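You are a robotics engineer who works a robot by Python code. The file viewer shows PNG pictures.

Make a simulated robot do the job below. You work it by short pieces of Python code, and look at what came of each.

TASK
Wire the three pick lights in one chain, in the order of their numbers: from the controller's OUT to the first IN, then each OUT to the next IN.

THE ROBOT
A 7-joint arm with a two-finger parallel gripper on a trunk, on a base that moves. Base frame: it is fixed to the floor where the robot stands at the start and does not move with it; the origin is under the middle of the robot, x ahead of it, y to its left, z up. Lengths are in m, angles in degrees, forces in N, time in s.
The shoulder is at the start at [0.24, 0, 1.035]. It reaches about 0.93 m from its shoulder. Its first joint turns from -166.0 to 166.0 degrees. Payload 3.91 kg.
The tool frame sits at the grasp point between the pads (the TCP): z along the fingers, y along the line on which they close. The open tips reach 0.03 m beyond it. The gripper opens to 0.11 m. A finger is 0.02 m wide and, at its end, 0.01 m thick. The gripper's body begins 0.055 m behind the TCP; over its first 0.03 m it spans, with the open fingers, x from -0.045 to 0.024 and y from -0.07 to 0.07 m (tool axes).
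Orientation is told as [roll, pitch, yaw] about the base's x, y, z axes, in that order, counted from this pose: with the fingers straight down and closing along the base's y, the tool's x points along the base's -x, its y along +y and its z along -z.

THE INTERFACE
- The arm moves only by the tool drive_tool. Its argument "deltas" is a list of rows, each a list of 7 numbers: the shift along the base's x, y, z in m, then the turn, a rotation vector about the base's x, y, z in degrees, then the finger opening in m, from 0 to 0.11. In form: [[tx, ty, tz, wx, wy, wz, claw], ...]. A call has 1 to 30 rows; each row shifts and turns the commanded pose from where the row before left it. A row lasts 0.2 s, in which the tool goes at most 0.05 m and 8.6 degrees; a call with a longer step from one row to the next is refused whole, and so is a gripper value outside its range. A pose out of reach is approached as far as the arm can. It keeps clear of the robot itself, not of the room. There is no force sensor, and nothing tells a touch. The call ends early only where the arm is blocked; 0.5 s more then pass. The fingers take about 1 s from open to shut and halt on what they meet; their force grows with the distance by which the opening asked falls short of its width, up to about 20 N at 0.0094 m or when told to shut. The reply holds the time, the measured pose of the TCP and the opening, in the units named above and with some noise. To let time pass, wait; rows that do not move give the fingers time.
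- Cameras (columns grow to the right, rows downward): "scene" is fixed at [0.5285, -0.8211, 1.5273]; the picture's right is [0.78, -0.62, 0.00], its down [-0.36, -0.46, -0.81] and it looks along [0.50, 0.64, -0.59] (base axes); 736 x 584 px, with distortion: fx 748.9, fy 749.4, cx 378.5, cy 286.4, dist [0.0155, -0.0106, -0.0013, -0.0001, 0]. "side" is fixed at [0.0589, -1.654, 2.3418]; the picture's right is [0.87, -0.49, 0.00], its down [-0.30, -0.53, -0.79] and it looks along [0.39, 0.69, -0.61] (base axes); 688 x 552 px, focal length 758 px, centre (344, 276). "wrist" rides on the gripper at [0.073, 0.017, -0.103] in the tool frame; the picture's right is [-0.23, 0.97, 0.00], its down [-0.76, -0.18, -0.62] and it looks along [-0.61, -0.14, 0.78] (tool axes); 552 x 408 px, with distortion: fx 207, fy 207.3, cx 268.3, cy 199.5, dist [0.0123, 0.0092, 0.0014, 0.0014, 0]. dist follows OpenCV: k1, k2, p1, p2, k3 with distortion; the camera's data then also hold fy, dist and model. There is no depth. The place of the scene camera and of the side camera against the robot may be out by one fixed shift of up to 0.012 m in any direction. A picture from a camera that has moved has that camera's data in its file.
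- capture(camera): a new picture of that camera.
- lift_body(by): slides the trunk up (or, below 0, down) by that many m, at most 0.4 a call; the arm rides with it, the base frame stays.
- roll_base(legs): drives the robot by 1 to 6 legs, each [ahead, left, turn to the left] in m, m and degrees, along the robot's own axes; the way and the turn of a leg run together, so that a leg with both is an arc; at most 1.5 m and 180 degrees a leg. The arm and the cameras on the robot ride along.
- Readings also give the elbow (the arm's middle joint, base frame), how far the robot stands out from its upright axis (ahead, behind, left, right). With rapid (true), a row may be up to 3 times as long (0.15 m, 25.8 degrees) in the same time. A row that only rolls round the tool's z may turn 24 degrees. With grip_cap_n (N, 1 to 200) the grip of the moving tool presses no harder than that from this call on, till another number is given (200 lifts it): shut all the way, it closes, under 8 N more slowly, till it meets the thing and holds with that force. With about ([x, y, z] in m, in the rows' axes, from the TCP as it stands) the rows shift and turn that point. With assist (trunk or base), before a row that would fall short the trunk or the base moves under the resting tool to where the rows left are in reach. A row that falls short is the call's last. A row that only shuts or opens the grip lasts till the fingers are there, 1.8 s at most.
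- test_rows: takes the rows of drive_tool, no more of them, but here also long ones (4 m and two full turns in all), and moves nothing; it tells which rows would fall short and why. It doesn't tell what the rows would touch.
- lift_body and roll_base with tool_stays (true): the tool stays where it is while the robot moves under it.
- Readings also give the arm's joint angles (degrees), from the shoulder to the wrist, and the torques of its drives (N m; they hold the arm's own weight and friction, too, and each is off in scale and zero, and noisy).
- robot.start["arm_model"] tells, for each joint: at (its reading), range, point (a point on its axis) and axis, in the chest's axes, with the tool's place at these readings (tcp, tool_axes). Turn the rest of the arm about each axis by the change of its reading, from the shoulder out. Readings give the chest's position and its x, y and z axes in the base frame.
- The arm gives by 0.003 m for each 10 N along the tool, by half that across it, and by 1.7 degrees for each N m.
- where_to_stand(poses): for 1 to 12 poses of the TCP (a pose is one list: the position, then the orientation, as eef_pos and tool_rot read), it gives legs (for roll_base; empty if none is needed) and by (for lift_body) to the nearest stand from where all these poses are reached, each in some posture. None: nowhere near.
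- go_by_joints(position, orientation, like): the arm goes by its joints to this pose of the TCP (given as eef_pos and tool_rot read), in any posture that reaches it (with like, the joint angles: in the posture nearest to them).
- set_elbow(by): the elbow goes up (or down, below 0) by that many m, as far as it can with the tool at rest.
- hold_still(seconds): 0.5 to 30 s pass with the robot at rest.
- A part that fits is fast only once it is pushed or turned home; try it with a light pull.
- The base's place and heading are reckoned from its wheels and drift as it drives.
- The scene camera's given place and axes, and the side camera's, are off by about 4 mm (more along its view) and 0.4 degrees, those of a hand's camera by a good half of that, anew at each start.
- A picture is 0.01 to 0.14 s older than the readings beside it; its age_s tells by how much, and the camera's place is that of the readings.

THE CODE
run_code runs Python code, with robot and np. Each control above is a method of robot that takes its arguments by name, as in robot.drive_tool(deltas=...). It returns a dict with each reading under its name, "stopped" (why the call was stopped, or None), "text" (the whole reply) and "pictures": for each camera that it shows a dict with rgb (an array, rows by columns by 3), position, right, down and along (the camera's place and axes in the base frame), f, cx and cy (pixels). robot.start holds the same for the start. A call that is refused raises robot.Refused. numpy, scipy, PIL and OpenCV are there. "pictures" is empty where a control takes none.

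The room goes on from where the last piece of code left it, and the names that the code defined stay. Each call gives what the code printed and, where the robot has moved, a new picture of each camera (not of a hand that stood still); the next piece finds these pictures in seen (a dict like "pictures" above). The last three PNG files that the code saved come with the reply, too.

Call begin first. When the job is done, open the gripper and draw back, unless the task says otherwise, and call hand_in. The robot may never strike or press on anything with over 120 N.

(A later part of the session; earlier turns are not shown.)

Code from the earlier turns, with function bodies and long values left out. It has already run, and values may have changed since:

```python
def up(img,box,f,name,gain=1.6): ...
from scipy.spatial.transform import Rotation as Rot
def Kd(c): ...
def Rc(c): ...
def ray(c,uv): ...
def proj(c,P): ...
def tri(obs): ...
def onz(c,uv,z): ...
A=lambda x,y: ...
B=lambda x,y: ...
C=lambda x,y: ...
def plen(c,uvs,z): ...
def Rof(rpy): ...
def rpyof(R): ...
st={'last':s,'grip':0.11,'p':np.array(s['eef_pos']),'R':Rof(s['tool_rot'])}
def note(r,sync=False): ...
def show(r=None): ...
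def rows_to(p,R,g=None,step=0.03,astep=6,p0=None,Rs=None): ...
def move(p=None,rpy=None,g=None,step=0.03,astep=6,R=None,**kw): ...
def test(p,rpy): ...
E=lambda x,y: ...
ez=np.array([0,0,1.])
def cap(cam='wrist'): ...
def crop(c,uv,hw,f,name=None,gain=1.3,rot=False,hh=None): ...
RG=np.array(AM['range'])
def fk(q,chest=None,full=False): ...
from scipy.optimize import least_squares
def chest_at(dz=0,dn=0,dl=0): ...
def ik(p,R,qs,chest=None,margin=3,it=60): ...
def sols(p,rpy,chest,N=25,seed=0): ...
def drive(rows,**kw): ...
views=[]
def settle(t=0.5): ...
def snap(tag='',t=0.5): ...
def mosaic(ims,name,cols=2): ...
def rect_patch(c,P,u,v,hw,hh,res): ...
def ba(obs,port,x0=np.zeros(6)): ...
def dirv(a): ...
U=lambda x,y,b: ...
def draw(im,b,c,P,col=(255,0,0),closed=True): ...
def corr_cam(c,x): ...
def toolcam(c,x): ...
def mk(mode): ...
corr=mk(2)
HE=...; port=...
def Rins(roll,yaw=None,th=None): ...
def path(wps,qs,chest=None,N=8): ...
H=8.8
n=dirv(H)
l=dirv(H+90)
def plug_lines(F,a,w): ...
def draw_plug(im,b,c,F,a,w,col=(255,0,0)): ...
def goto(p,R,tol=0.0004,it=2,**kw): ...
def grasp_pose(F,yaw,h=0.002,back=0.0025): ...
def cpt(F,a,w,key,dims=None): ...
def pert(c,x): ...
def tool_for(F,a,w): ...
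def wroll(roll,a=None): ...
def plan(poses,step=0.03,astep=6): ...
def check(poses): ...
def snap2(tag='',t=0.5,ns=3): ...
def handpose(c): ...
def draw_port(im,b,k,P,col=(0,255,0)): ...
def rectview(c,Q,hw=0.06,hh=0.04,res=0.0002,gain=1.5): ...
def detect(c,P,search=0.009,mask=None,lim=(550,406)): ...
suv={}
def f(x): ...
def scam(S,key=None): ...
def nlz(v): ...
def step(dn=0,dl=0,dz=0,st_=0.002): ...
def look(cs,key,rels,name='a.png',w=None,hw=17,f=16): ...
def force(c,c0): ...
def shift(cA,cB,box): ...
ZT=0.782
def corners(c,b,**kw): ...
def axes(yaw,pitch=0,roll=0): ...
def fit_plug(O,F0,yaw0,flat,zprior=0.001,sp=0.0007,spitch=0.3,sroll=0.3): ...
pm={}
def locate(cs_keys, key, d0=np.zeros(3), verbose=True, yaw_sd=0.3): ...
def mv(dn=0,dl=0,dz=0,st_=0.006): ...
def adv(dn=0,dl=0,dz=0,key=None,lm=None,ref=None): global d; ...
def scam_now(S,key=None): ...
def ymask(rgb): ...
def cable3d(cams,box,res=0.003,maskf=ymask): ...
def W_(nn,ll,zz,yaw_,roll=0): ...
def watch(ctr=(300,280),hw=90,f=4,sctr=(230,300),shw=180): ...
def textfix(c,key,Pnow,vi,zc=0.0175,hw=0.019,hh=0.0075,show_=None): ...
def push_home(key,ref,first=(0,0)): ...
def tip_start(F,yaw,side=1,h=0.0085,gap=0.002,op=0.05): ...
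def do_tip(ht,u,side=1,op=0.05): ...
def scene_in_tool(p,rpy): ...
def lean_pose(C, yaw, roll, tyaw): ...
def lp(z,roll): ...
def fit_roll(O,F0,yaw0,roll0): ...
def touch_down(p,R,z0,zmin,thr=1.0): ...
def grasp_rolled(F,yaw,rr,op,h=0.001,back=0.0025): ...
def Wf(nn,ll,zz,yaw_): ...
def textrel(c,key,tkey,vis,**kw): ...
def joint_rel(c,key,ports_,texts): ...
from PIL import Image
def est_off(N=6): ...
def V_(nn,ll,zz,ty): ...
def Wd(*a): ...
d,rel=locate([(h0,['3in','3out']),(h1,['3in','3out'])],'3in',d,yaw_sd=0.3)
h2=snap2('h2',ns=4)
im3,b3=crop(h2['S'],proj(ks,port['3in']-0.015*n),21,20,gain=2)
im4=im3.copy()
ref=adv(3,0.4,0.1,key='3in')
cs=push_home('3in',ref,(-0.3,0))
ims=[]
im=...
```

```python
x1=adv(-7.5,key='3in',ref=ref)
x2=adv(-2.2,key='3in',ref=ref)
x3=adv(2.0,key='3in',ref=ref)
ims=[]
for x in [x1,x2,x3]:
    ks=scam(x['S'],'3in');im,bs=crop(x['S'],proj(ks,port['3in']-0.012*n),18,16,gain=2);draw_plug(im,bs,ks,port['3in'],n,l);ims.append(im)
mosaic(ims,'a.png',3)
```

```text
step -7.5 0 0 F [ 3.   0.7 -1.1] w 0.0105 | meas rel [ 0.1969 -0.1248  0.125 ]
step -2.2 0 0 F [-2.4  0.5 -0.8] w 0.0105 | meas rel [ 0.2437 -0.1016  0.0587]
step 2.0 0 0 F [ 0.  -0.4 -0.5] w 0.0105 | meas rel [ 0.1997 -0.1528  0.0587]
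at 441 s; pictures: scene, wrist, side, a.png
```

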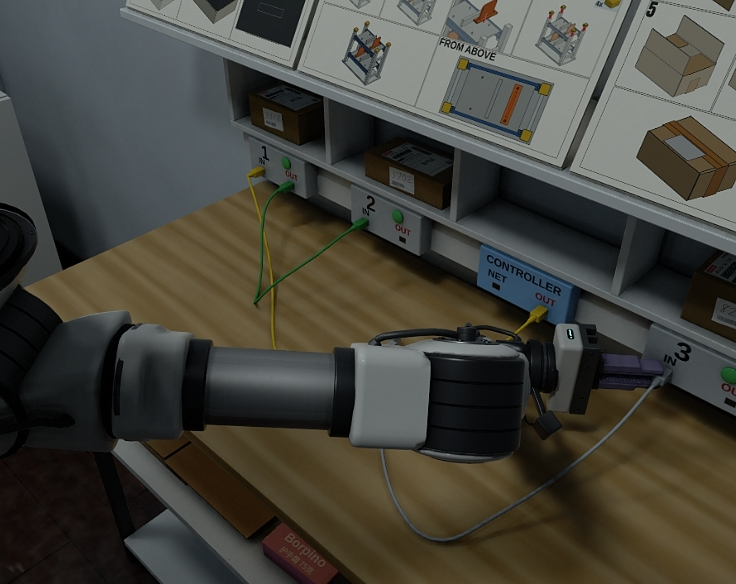

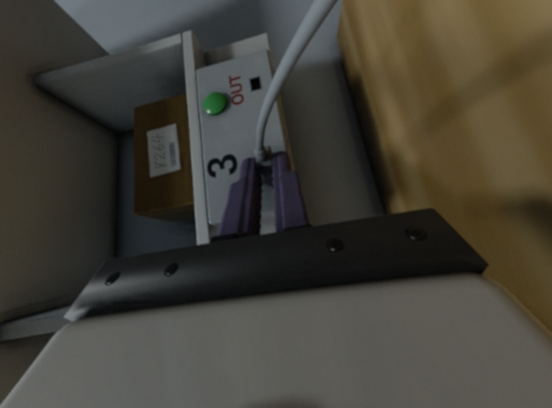

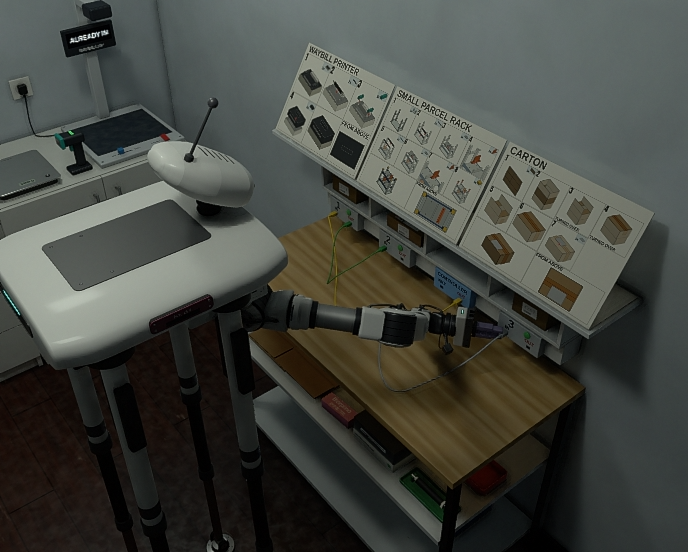

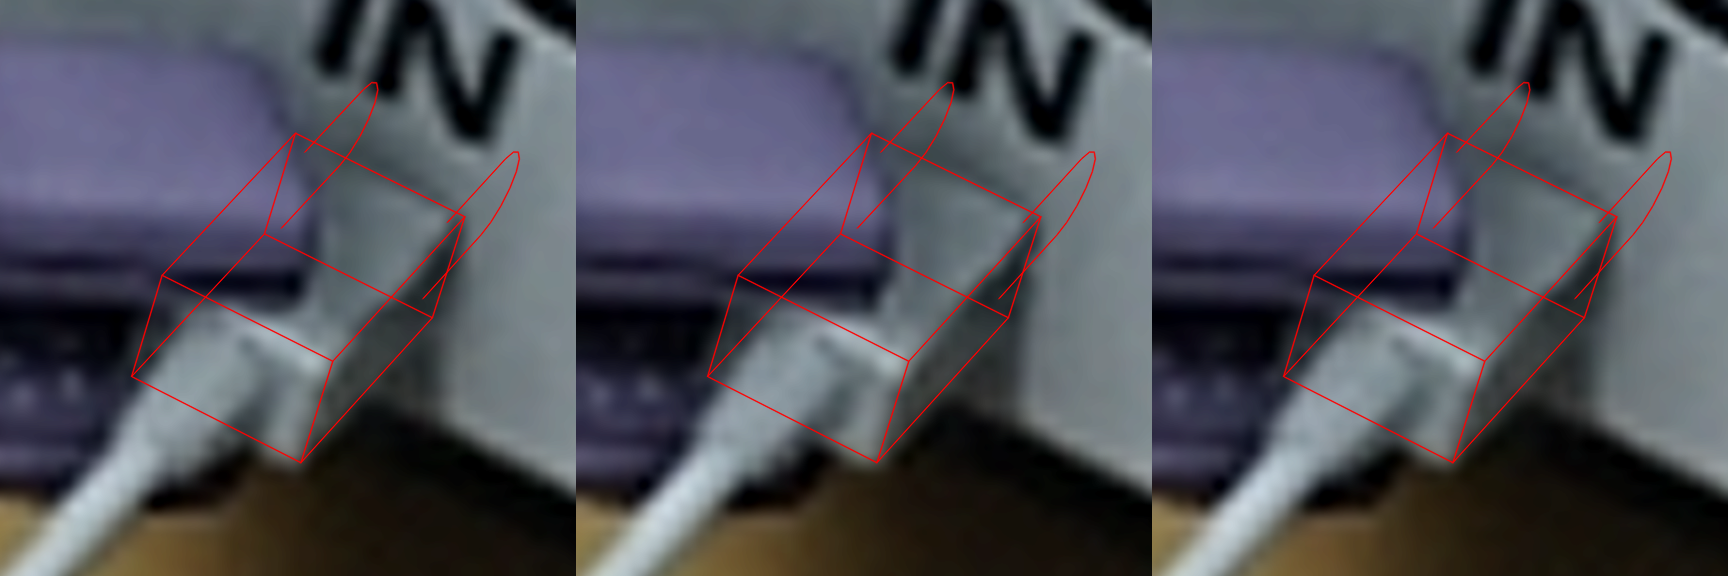

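```python
move(g=0.028);settle(0.5)
move(st['p']-st['R'][:,2]*0.028,step=0.008)
mv(-15,0,30,0.01)
c=snap2('r0')
pp=st['p'].copy()
P1=0.99*n-0.62*l+0.97*ez
poses=[(pp+0.03*ez-0.02*n,Rins(-80)),(P1,Rins(-50)),(0.95*n-0.60*l+0.98*ez,Rins(-20,H,30)),(0.93*n-0.62*l+0.98*ez,Rof([0,-10,H]))]
print(check(poses))
for q_,e_,el in path([(st['p'],st['R'])]+poses,st['last']['joint angles']): print(q_,e_,nlz(el))
drive(plan(poses,0.02,5))
c=snap2('r1',ns=4)
Dd=cap('side')
ks=scam(c['S'],'3in');im,bs=crop(c['S'],proj(ks,port['3in']-0.012*n),18,16,gain=2);draw_plug(im,bs,ks,port['3in'],n,l)
Image.fromarray(im).save('a.png')
Image.fromarray(crop(c['S'],(440,390),190,3,gain=1.7)[0]).save('b.png')
```

```text
every row is in reach
[  58.   94. -119.  108.    7.  -95.   37.] 0.0001 [ 0.697  -0.6903  1.1604]
[  74.   92. -104.  124.   24.  -86.   41.] 0.0001 [ 0.6085 -0.7375  1.1599]
[ 83.  87. -90. 126.  54. -81.  38.] 0.0001 [ 0.5553 -0.7521  1.1362]
[ 82.  86. -83. 111.  84. -89.  27.] 0.0001 [ 0.5607 -0.7509  1.1342]
at 450 s; pictures: scene, wrist, side, a.png, b.png
```

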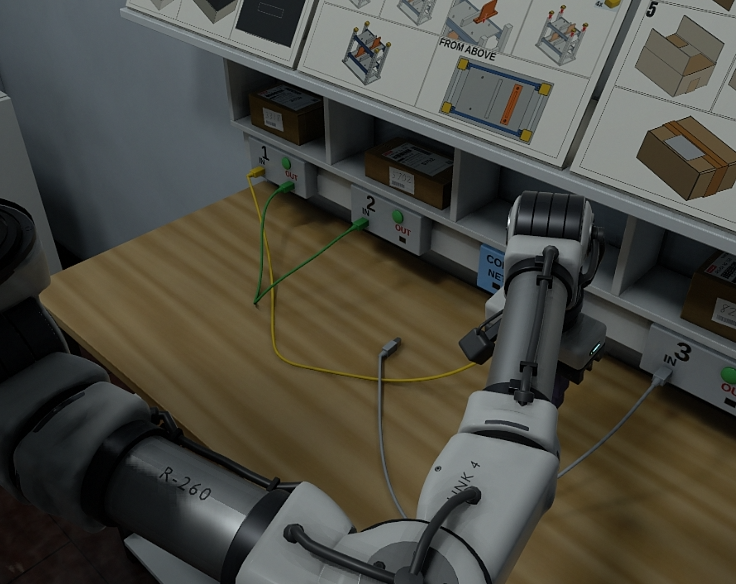

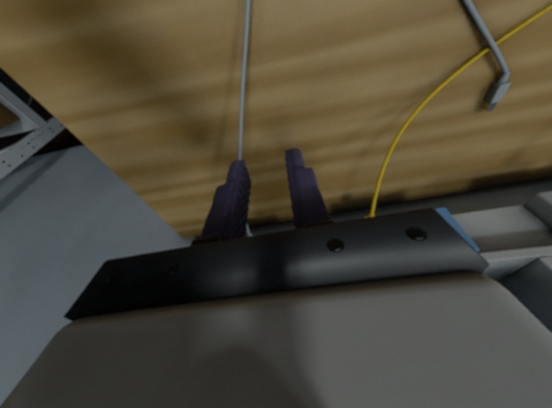

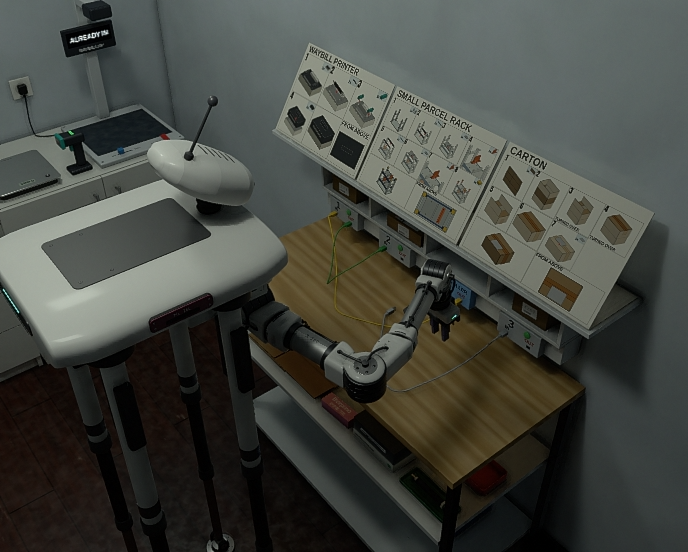

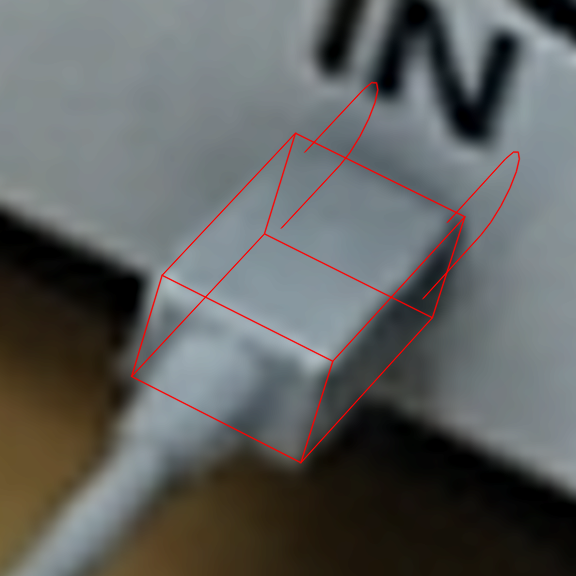

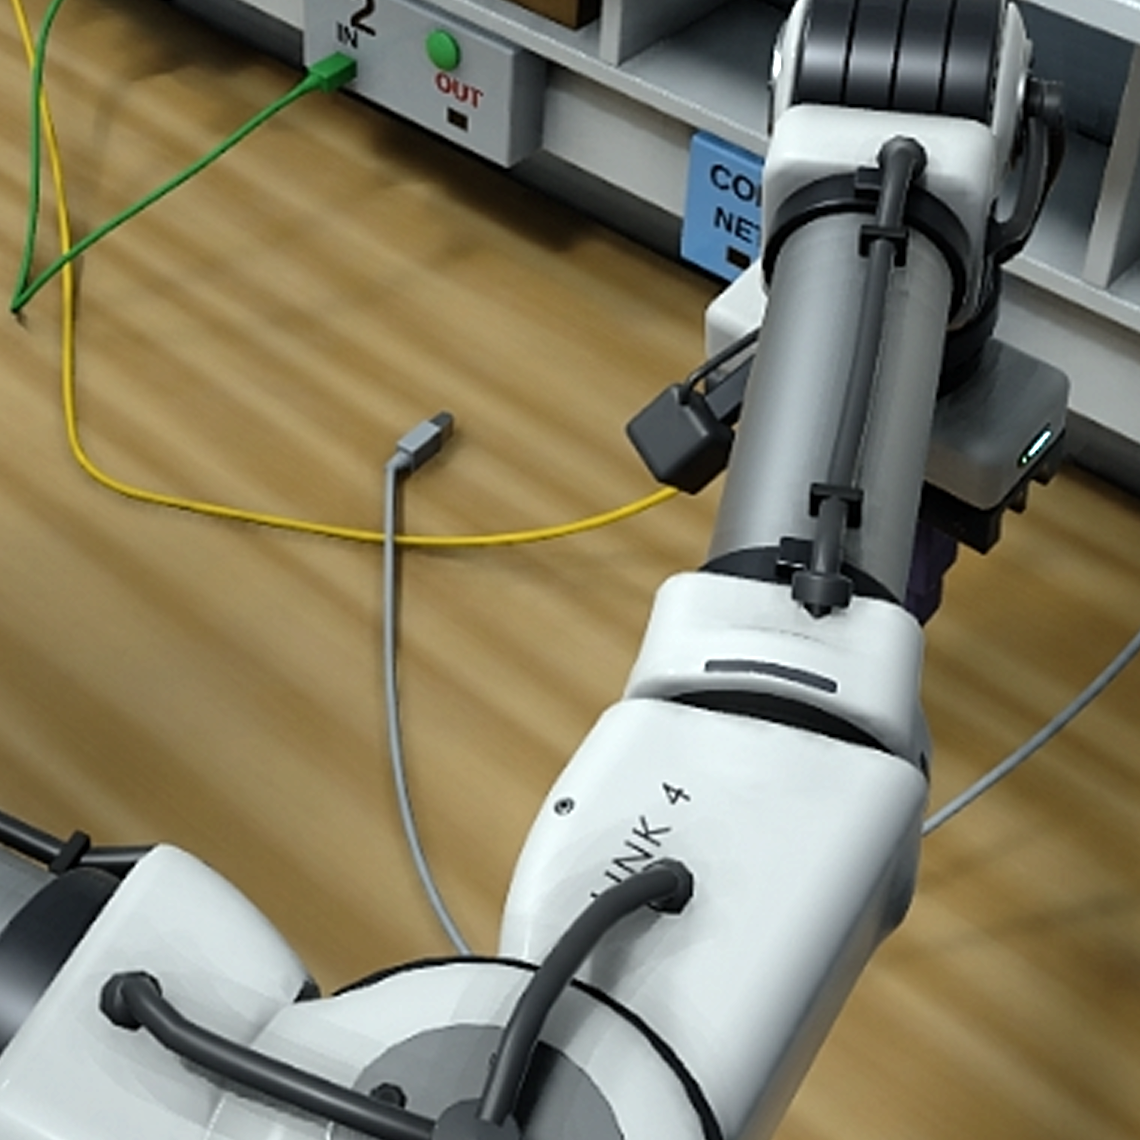

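```python
ks=scam_now(c['S'])
bb=(440-190,390-190,3)
Pb=onz(ks,U(432,432,bb),ZT+0.008);Pr=onz(ks,U(406,456,bb),ZT+0.008)
print(nlz(Pb),nlz(Pr),np.degrees(np.arctan2(*(Pb-Pr)[1::-1])))
tgt=np.r_[Pb[:2],0.885]-0.03*n
poses=[(0.93*n-0.45*l+0.95*ez,Rof([0,-5,H])),(tgt,Rof([0,0,5]))]
print(check(poses))
for q_,e_,el in path([(st['p'],st['R'])]+poses,st['last']['joint angles']): print(q_,e_,nlz(el))
drive(plan(poses,0.03,5))
c=snap2('b0',ns=4);k=corr(c,HE)
im,b=crop(c,proj(k,Pb-0.01*n),35,13,'a.png',gain=1.7);print(b)
```

```text
[ 1.029  -0.3261  0.79  ] [ 1.0065 -0.3289  0.79  ] 16.03785864084123
every row is in reach
[ 65.  85. -87. 118.  83. -91.  52.] 0.0 [ 0.6622 -0.71    1.1273]
[ 41.  81. -92.  98.  81. -90.  60.] 0.0 [ 0.7718 -0.6074  1.0979]
(237, 116, 13)
at 454 s; pictures: scene, wrist, side, a.png
```

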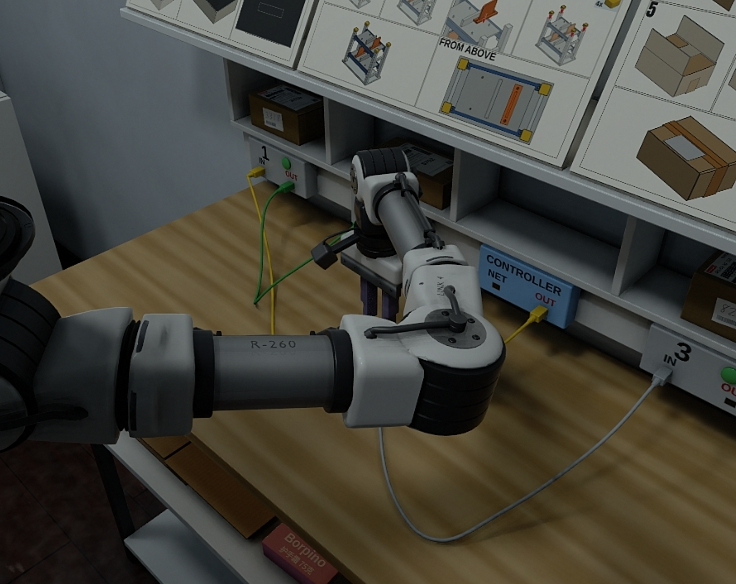

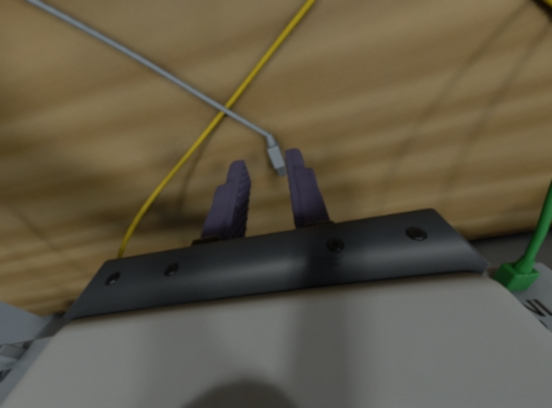

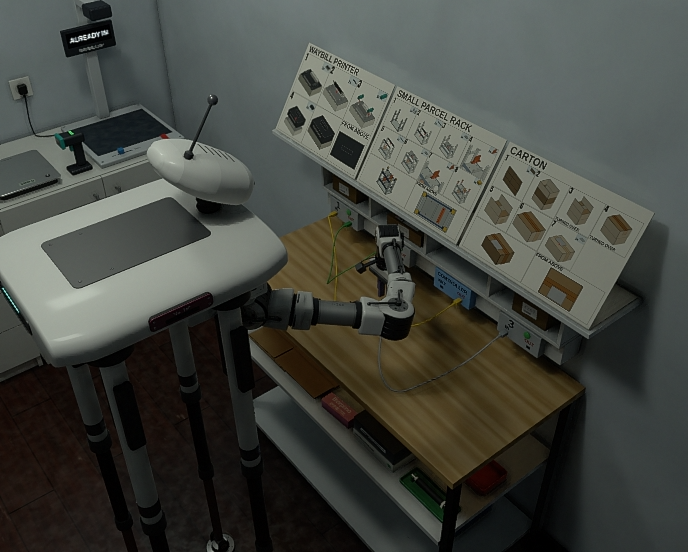

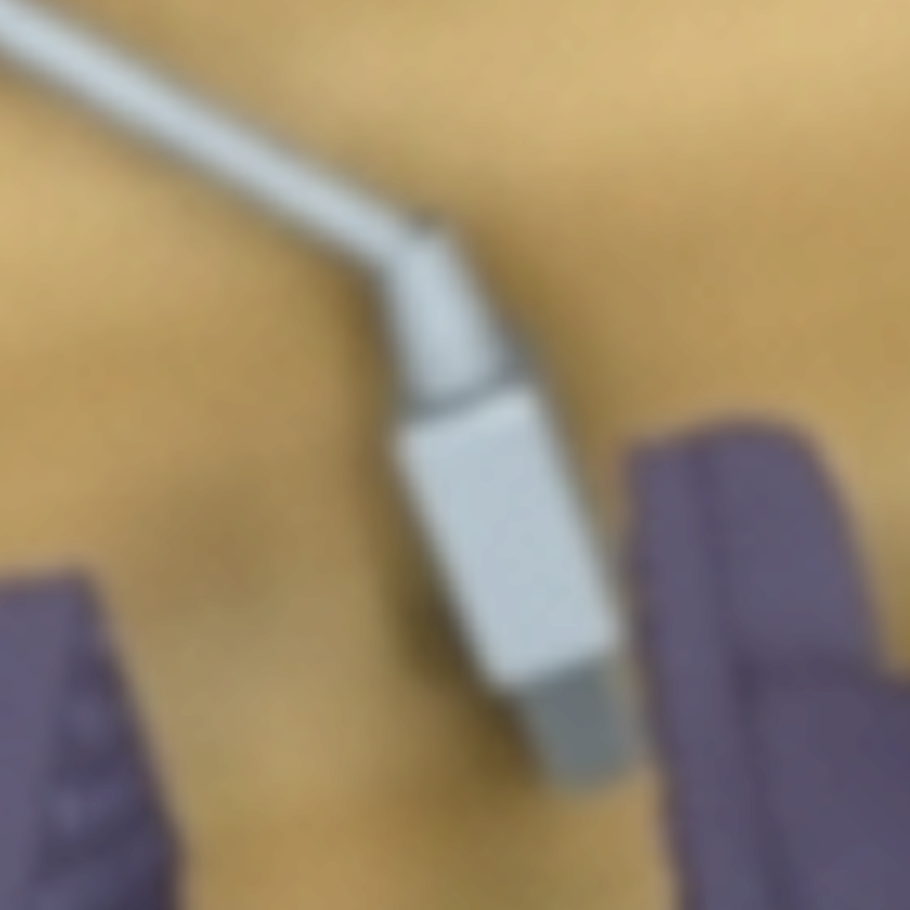

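```python
Ob=corners(c,b,rR=(395,437),rL=(530,390),fR=(492,692),fL=(620,648))
Fb,yb,_=fit_plug(Ob,Pb,12,False);print(nlz(Fb))
fit_roll(Ob,Fb,yb,0)
pgr,Rgr=grasp_pose(Fb,yb);pre=pgr-Rgr[:,2]*0.035
poses=[(pre+0.02*ez,Rof([0,-20,yb])),(pre,Rgr),(pgr,Rgr),(pgr+0.05*ez,Rgr),W_(1.04,-0.30,0.90,H,20),W_(1.06,-0.26,0.92,H,55),W_(1.08,-0.244,0.926,H,90),W_(1.115,-0.244,0.894,H,90),W_(1.142,-0.244,0.894,H,90)]
for q_,e_,el in path([(st['p'],st['R'])]+poses,st['last']['joint angles']): print(q_,e_,nlz(el))
print(check(poses))
print(suv.keys())
```

```text
F [ 1.0715 -0.1613  0.7896] ypr [11.5814  0.0983 -0.0093] rms 0.59753720847901 last view shift [ 0.     -0.     -0.3159]
[ 1.0342 -0.3234  0.7896]
[ 1.0718 -0.1619  0.7896] [11.2797 -3.8784] 0.8178266854255989
[ 49.  79. -99. 115.  58. -79.  66.] 0.0 [ 0.7385 -0.6445  1.0801]
[  54.   74. -107.  123.   31.  -73.   76.] 0.0 [ 0.7113 -0.6593  1.05  ]
[  52.   73. -108.  117.   29.  -69.   75.] 0.0 [ 0.7177 -0.6484  1.0381]
[  52.   76. -103.  120.   35.  -72.   74.] 0.0001 [ 0.7225 -0.6546  1.0638]
[ 58.  73. -94. 122.  45. -64.  76.] 0.0001 [ 0.6953 -0.6715  1.0479]
[ 64.  59. -92. 117.  57. -39.  71.] 0.0001 [ 0.6473 -0.6611  0.9687]
[ 67.  41. -90. 104. 105. -22.  29.] 0.0001 [ 0.6087 -0.603   0.8854]
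[ 59.  37. -82.  94. 111. -27.  18.] 0.0002 [ 0.6262 -0.5703  0.8715]
[ 53.  38. -76.  88. 114. -28.  15.] 0.0002 [ 0.6492 -0.5613  0.8786]
every row is in reach
dict_keys(['1in', '1out', '2in', '2out', 'net', 'cout', '3in'])
at 454 s; pictures: scene, wrist, side
```

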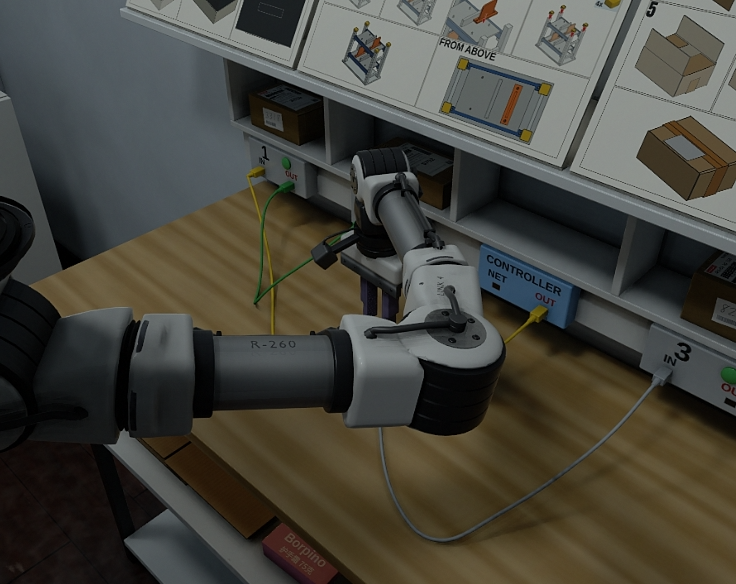

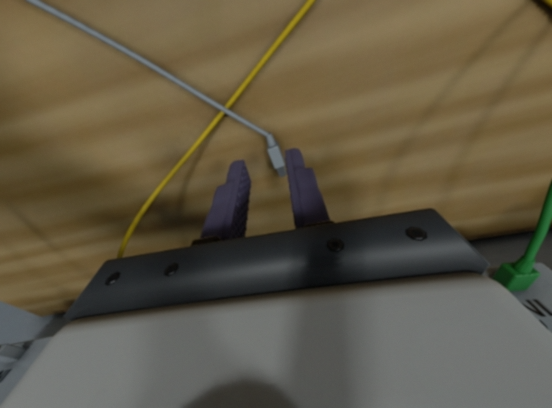

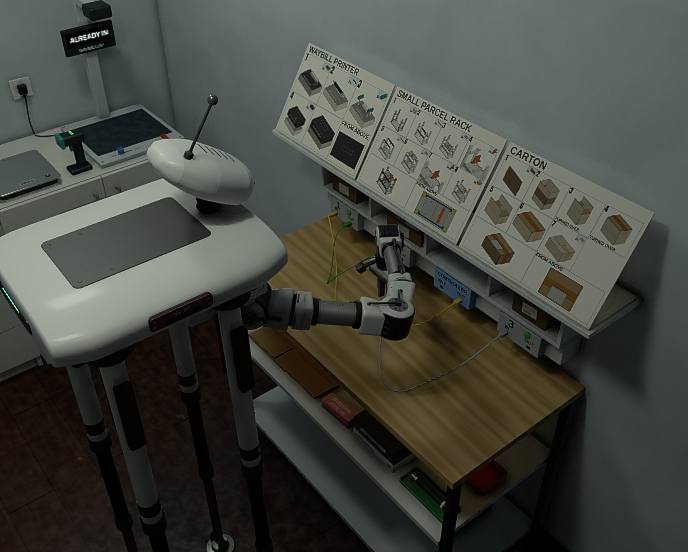

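```python
def ik_el(p,R,qs,ez_,chest=None):
    def f(q):
        pp,RR,J,ax=fk(q,chest,True)
        return np.r_[(p-pp)*10,3*Rot.from_matrix(R@RR.T).as_rotvec(),(J[3][2]-ez_)*2,(q-qs)*1e-5]
    o=least_squares(f,np.clip(qs,RG[:,0]+2,RG[:,1]-2),bounds=(RG[:,0]+1,RG[:,1]-1));return o.x,np.linalg.norm(o.fun[:6])
for ezz in [1.0,1.08,1.15]:
    q=np.array([52,76,-103,120,35,-72,74.]);print('elbow',ezz)
    for (nn,ll,zz,ro) in [(1.04,-0.31,0.87,0),(1.04,-0.30,0.90,20),(1.05,-0.28,0.91,35),(1.06,-0.26,0.92,50),(1.07,-0.25,0.92,62),(1.07,-0.25,0.92,75),(1.08,-0.244,0.926,90),(1.115,-0.244,0.894,90),(1.142,-0.244,0.894,90)]:
        q,e=ik_el(*W_(nn,ll,zz,H,ro),q,ezz);J=fk(q,None,True)[2];print(ro,np.round(q),round(e,4),nlz(J[3]),nlz(J[5]))
```

```text
elbow 1.0
0 [ 50.  64. -92. 120.  32. -85.  65.] 0.0 [ 0.7178 -0.6265  1.    ] [ 0.8843 -0.3104  1.0567]
20 [ 58.  64. -89. 122.  42. -70.  69.] 0.0 [ 0.6843 -0.6561  1.    ] [ 0.8843 -0.3642  1.0753]
35 [ 61.  64. -91. 120.  48. -56.  73.] 0.0 [ 0.6715 -0.6654  1.    ] [ 0.8943 -0.3874  1.0627]
50 [ 62.  65. -93. 117.  54. -40.  76.] 0.0 [ 0.6639 -0.6706  1.    ] [ 0.9043 -0.4033  1.0397]
62 [ 63.  65. -97. 113.  60. -25.  77.] 0.0 [ 0.6605 -0.6727  1.    ] [ 0.9143 -0.415   1.0073]
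75 [  64.   65. -103.  110.   78.  -10.   65.] 0.0 [ 0.6523 -0.6778  1.    ] [ 0.9142 -0.4304  0.9679]
90 [  62.   66. -107.  104.   38.   10.  114.] 0.0 [ 0.6639 -0.6706  1.    ] [ 0.9242 -0.4307  0.9256]
90 [  56.   66. -108.   94.   37.   16.  116.] 0.0 [ 0.692 -0.65   1.   ] [ 0.9592 -0.4307  0.8936]
90 [  52.   66. -105.   88.   30.   18.  124.] 0.0 [ 0.7081 -0.6359  1.    ] [ 0.9862 -0.4307  0.8936]
elbow 1.08
0 [ 48.  79. -99. 120.  38. -77.  77.] 0.0 [ 0.7411 -0.6418  1.08  ] [ 0.8843 -0.3104  1.0567]
20 [ 57.  78. -97. 122.  46. -60.  81.] 0.0 [ 0.7023 -0.6768  1.08  ] [ 0.8843 -0.3642  1.0753]
35 [ 59.  79. -98. 120.  49. -45.  85.] 0.0 [ 0.6904 -0.6857  1.08  ] [ 0.8943 -0.3874  1.0627]
50 [  60.   79. -102.  117.   49.  -29.   92.] 0.0 [ 0.6859 -0.6888  1.08  ] [ 0.9043 -0.4033  1.0397]
62 [  60.   79. -106.  113.   43.  -14.  104.] 0.0 [ 0.6878 -0.6875  1.08  ] [ 0.9143 -0.415   1.0073]
75 [  61.   76. -109.  110.  -20.   -2.  171.] 0.0178 [ 0.6764 -0.6883  1.057 ] [ 0.9143 -0.4302  0.9698]
90 [  56.   80. -118.  104.   78.   24.   85.] 0.0 [ 0.7058 -0.6741  1.08  ] [ 0.9242 -0.4307  0.9256]
90 [  49.   81. -121.   94.   74.   30.   93.] 0.0 [ 0.7366 -0.6464  1.08  ] [ 0.9592 -0.4307  0.8936]
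90 [  46.   81. -120.   88.   70.   31.   99.] 0.0 [ 0.7503 -0.6318  1.08  ] [ 0.9862 -0.4307  0.8936]
elbow 1.15
0 [  46.   91. -106.  120.   43.  -69.   87.] 0.0 [ 0.7574 -0.636   1.15  ] [ 0.8843 -0.3104  1.0567]
20 [  55.   90. -103.  122.   47.  -52.   91.] 0.0 [ 0.7165 -0.6758  1.15  ] [ 0.8843 -0.3642  1.0753]
35 [  57.   90. -105.  120.   46.  -36.   98.] 0.0 [ 0.7064 -0.6839  1.15  ] [ 0.8943 -0.3874  1.0627]
50 [  57.   91. -109.  117.   37.  -20.  114.] 0.0 [ 0.7055 -0.6846  1.15  ] [ 0.9043 -0.4033  1.0397]
62 [  55.   91. -114.  113.  -12.  -10.  169.] 0.0 [ 0.7125 -0.6791  1.15  ] [ 0.9143 -0.415   1.0073]
75 [  61.   77. -109.  111.  -19.   -2.  171.] 0.0649 [ 0.6796 -0.6891  1.0661] [ 0.9146 -0.4297  0.9748]
90 [  48.   92. -128.  104.   91.   38.   83.] 0.0 [ 0.7444 -0.6501  1.15  ] [ 0.9242 -0.4307  0.9256]
90 [  39.   93. -135.   94.   91.   45.   89.] 0.0 [ 0.778  -0.6102  1.15  ] [ 0.9592 -0.4307  0.8936]
90 [  36.   93. -136.   88.   90.   46.   94.] 0.0 [ 0.7896 -0.5932  1.15  ] [ 0.9862 -0.4307  0.8936]
at 454 s; pictures: none, as the robot has not moved
```

```python
off=est_off(4);print(off)
cb0=c
move(g=0.024)
drive(plan([(pre+0.02*ez+off,Rof([0,-20,yb])),(pre+off,Rgr)],0.02,5))
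c=snap2('b1',ns=4);k=corr(c,HE)
im,b=crop(c,proj(k,Fb-dirv(yb)*0.008),30,15,gain=1.8)
im2=im.copy();draw_plug(im2,b,k,Fb,dirv(yb),ez)
mosaic([im,im2],'a.png',2);print(b,c['q'],st['last']['elbow'])
```

```text
[0.0014 0.0011 0.0009]
(234, 114, 15) [54.1, 74.7, -106.6, 122.4, 31.6, -72.1, 75.3] [0.8016, -0.5434, 1.0511]
at 459 s; pictures: scene, wrist, side, a.png
```

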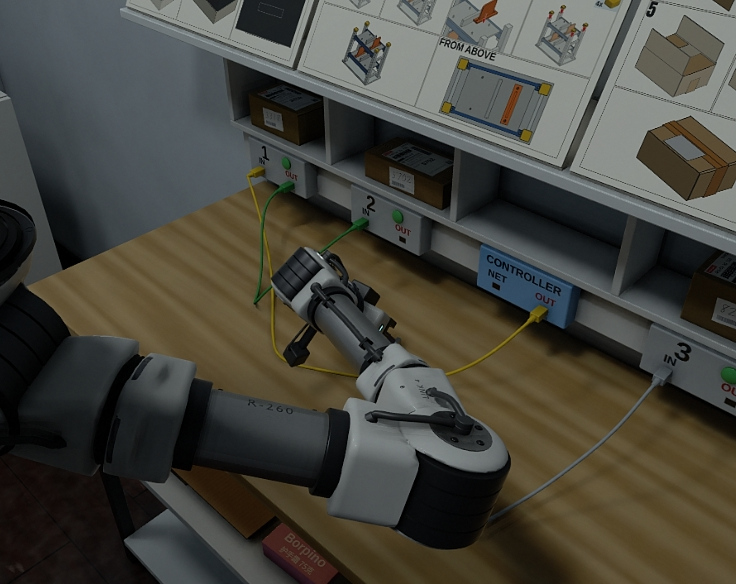

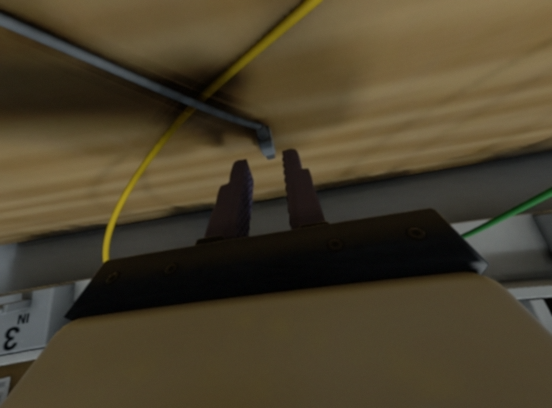

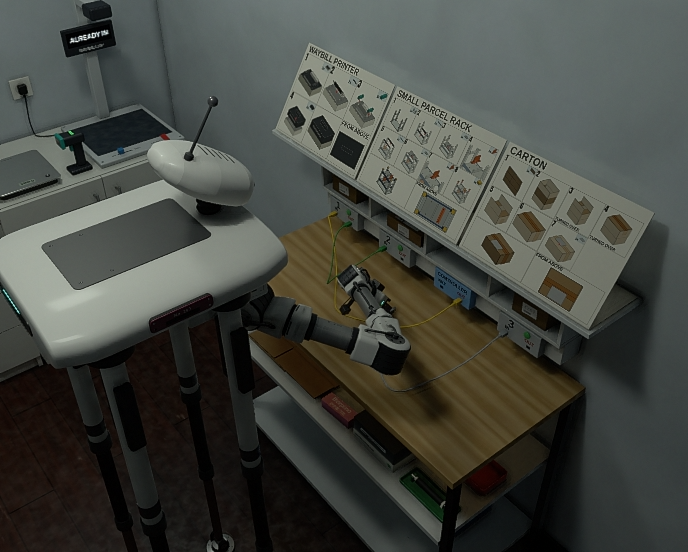

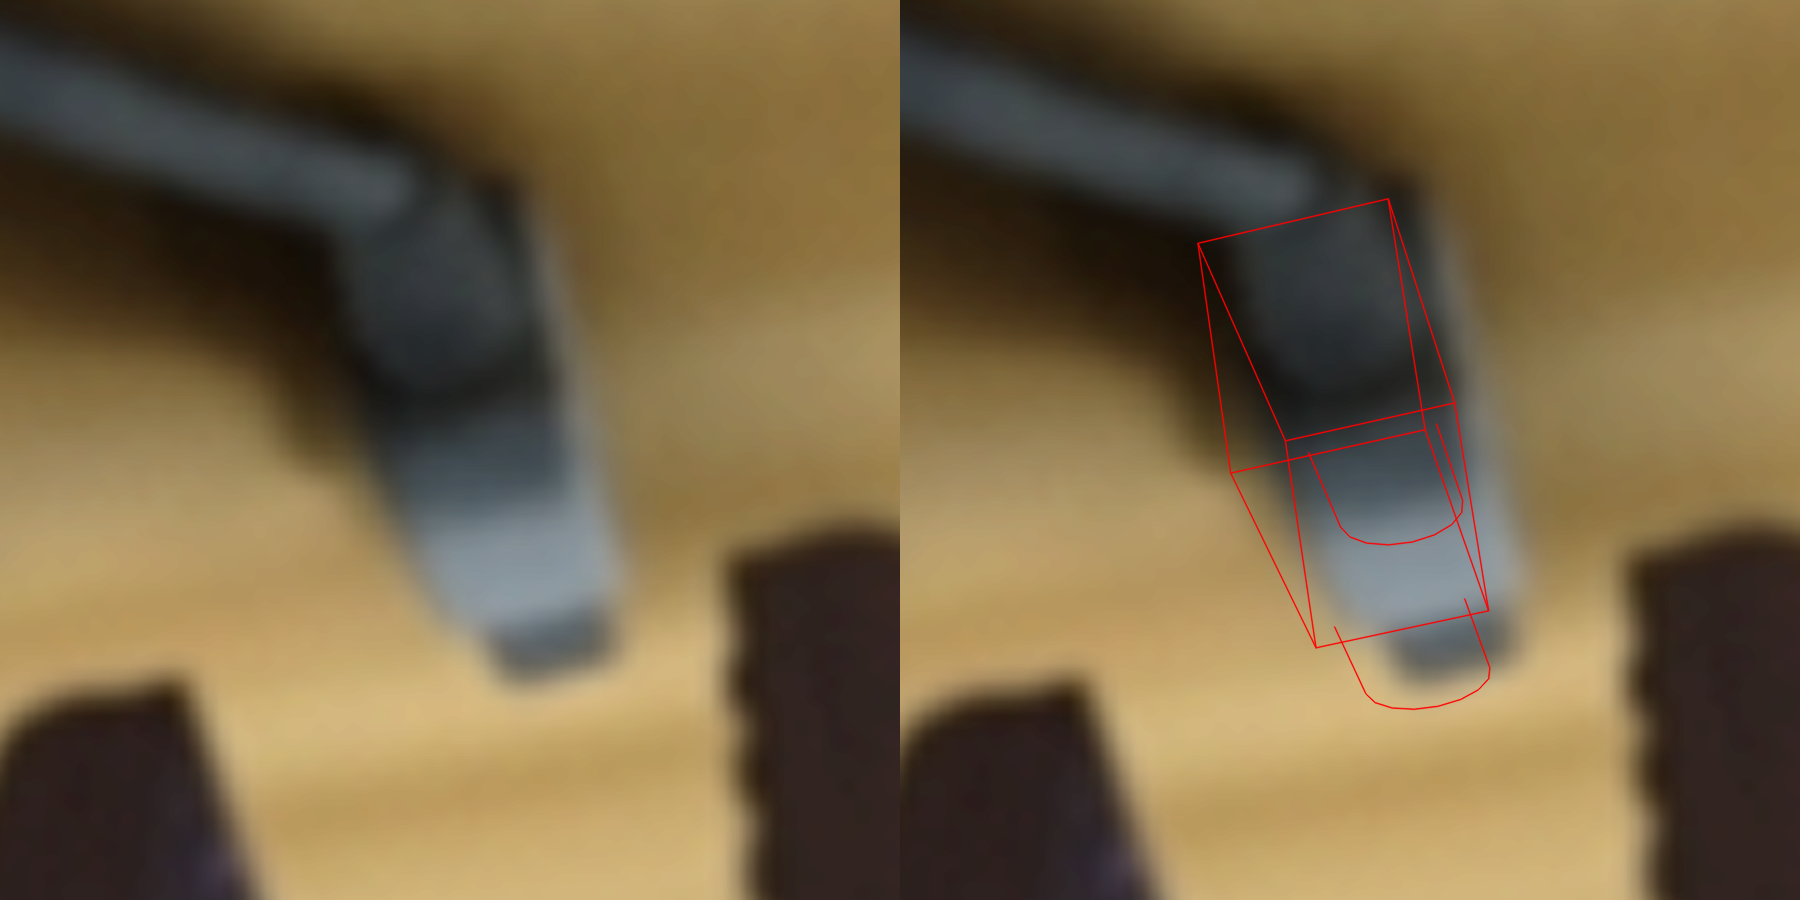

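```python
O2=corners(c,b,rR=(375,455),rL=(570,398),fR=(450,642),fL=(618,595))
Fb,yb,_=fit_plug(Ob+O2,Fb,yb,False,sroll=3)
Fb2,yb2,_=fit_plug(O2,Fb,yb,False,sroll=3)
Fb=(Fb+Fb2)/2
pgr,Rgr=grasp_pose(Fb,yb)
move(pgr+off-Rgr[:,2]*0.015,R=Rgr,step=0.01)
move(pgr+off,R=Rgr,step=0.006)
c=snap2('b2',ns=4);k=corr(c,HE)
im,b=crop(c,proj(k,Fb-dirv(yb)*0.008),30,15,gain=2.1)
im2=im.copy();draw_plug(im2,b,k,Fb,dirv(yb),ez)
mosaic([im,im2],'a.png',2);print(b,c['eef'],pgr)
```

```text
F [ 1.0711 -0.1607  0.7896] ypr [10.7122  0.2132 -3.1597] rms 0.7132511575659112 last view shift [ 0.3389 -0.9766  0.2389]
F [ 1.0702 -0.1598  0.7894] ypr [10.1959  0.1261 -3.2463] rms 0.49253073489093574 last view shift [ 0.      0.     -0.1956]
(234, 134, 15) [ 1.0417 -0.1651  0.815 ] [ 1.0423 -0.1656  0.8138]
at 461 s; pictures: scene, wrist, side, a.png
```

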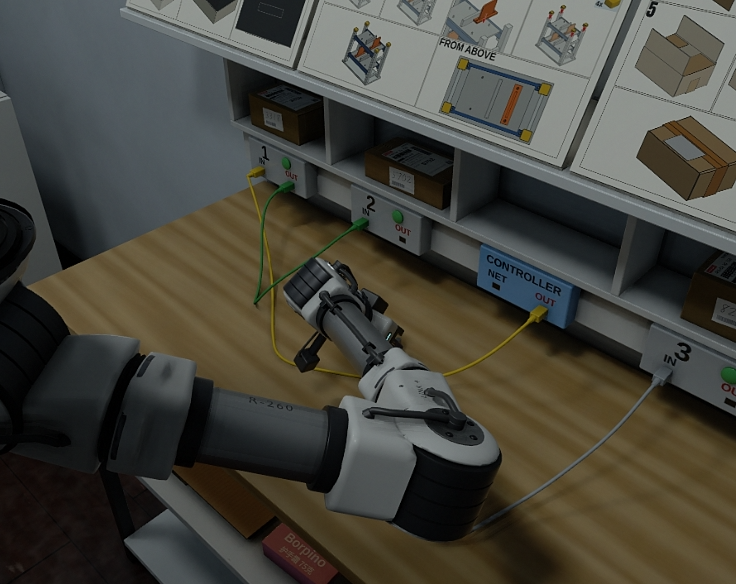

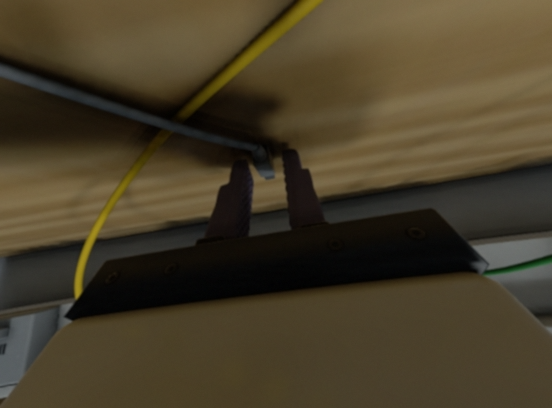

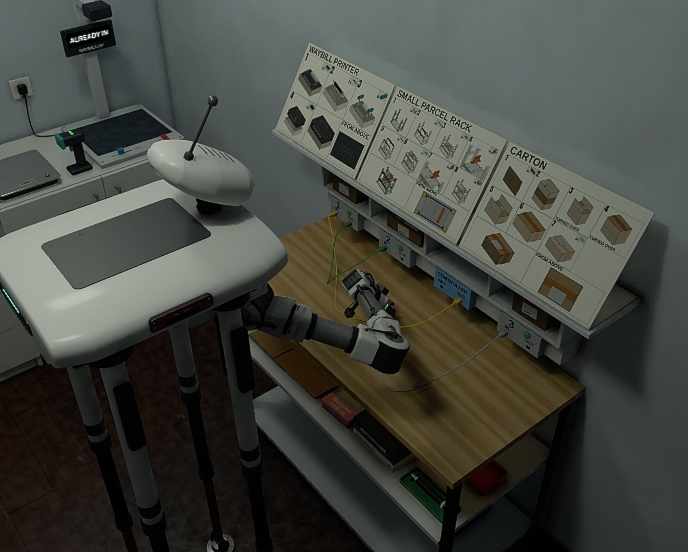

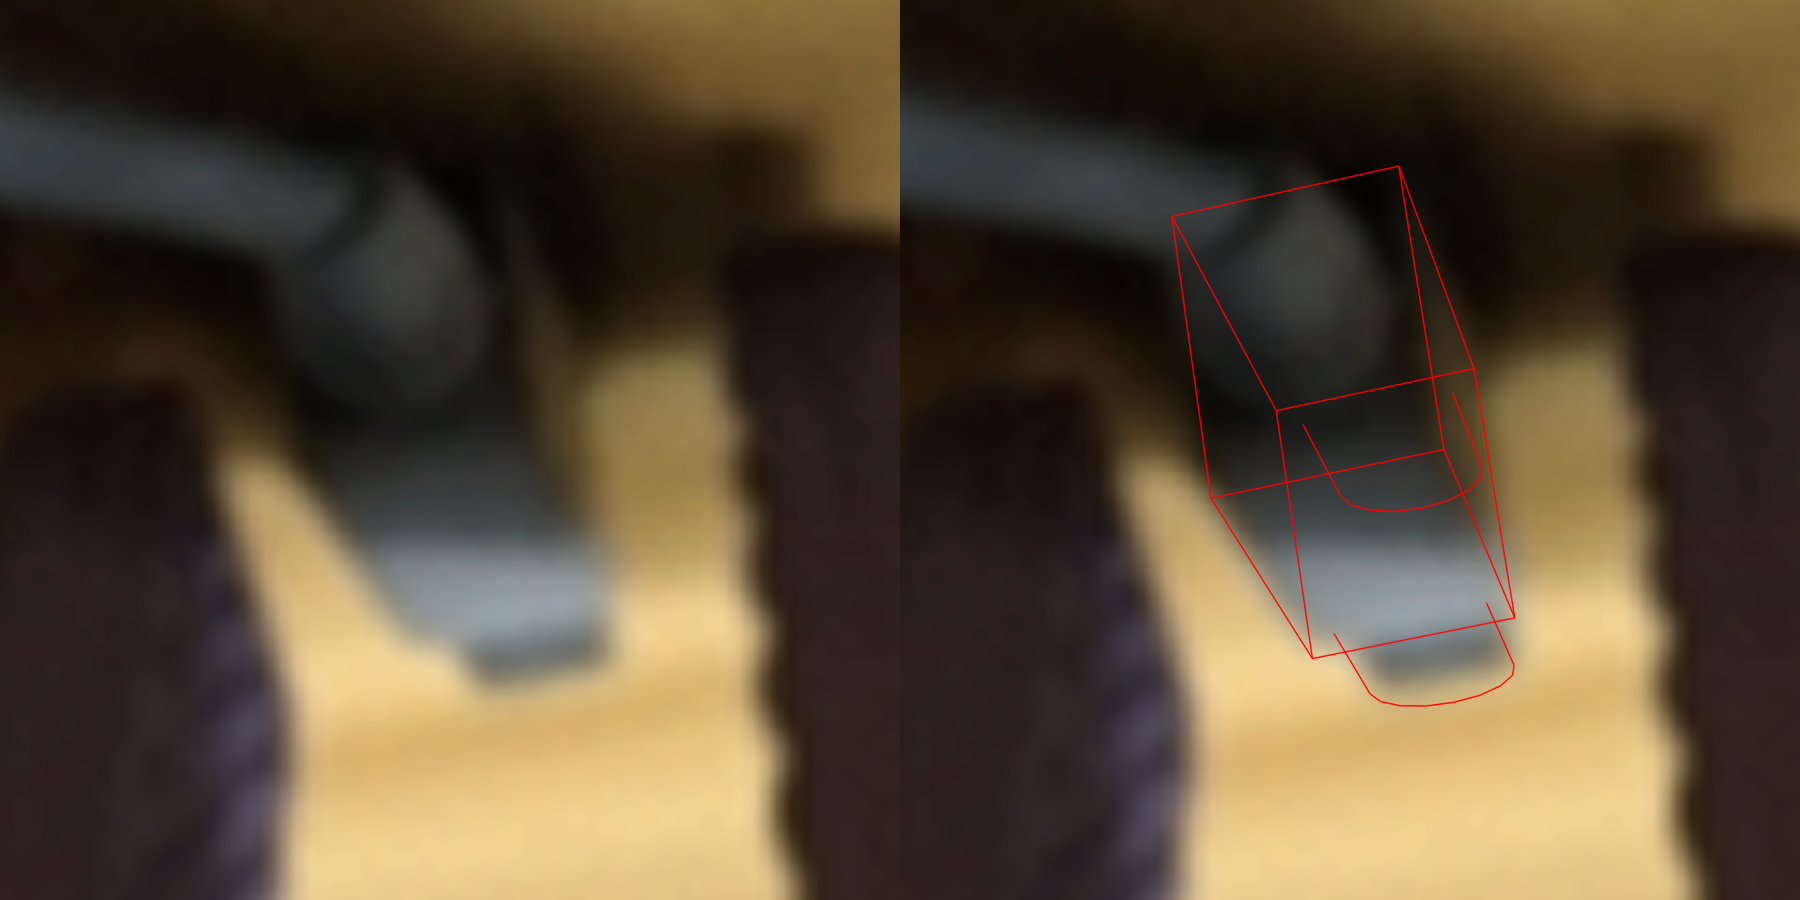

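```python
mv(0.3,0,-0.8)
move(g=0.0);r=settle(0.5);print(r['gripper_width'])
mv(-10,0,55,0.012)
c=snap2('b3',ns=4);k=corr(c,HE)
im,b=crop(c,(266,166),26,17,gain=2.1)
im2=im.copy();draw_plug(im2,b,k,*handpose(c))
g11=[v for v in views if v['tag']=='g11'][-1]
mosaic([crop(g11,(266,166),26,17,gain=2.1)[0],im2],'a.png',2);print(b,c['eef'],st['last']['gripper_width'],c['q'])
```

```text
0.0108
(240, 140, 17) [ 1.0321 -0.1669  0.8681] 0.0108 [52.4, 76.8, -103.1, 122.0, 35.3, -74.2, 75.7]
at 465 s; pictures: scene, wrist, side, a.png
```

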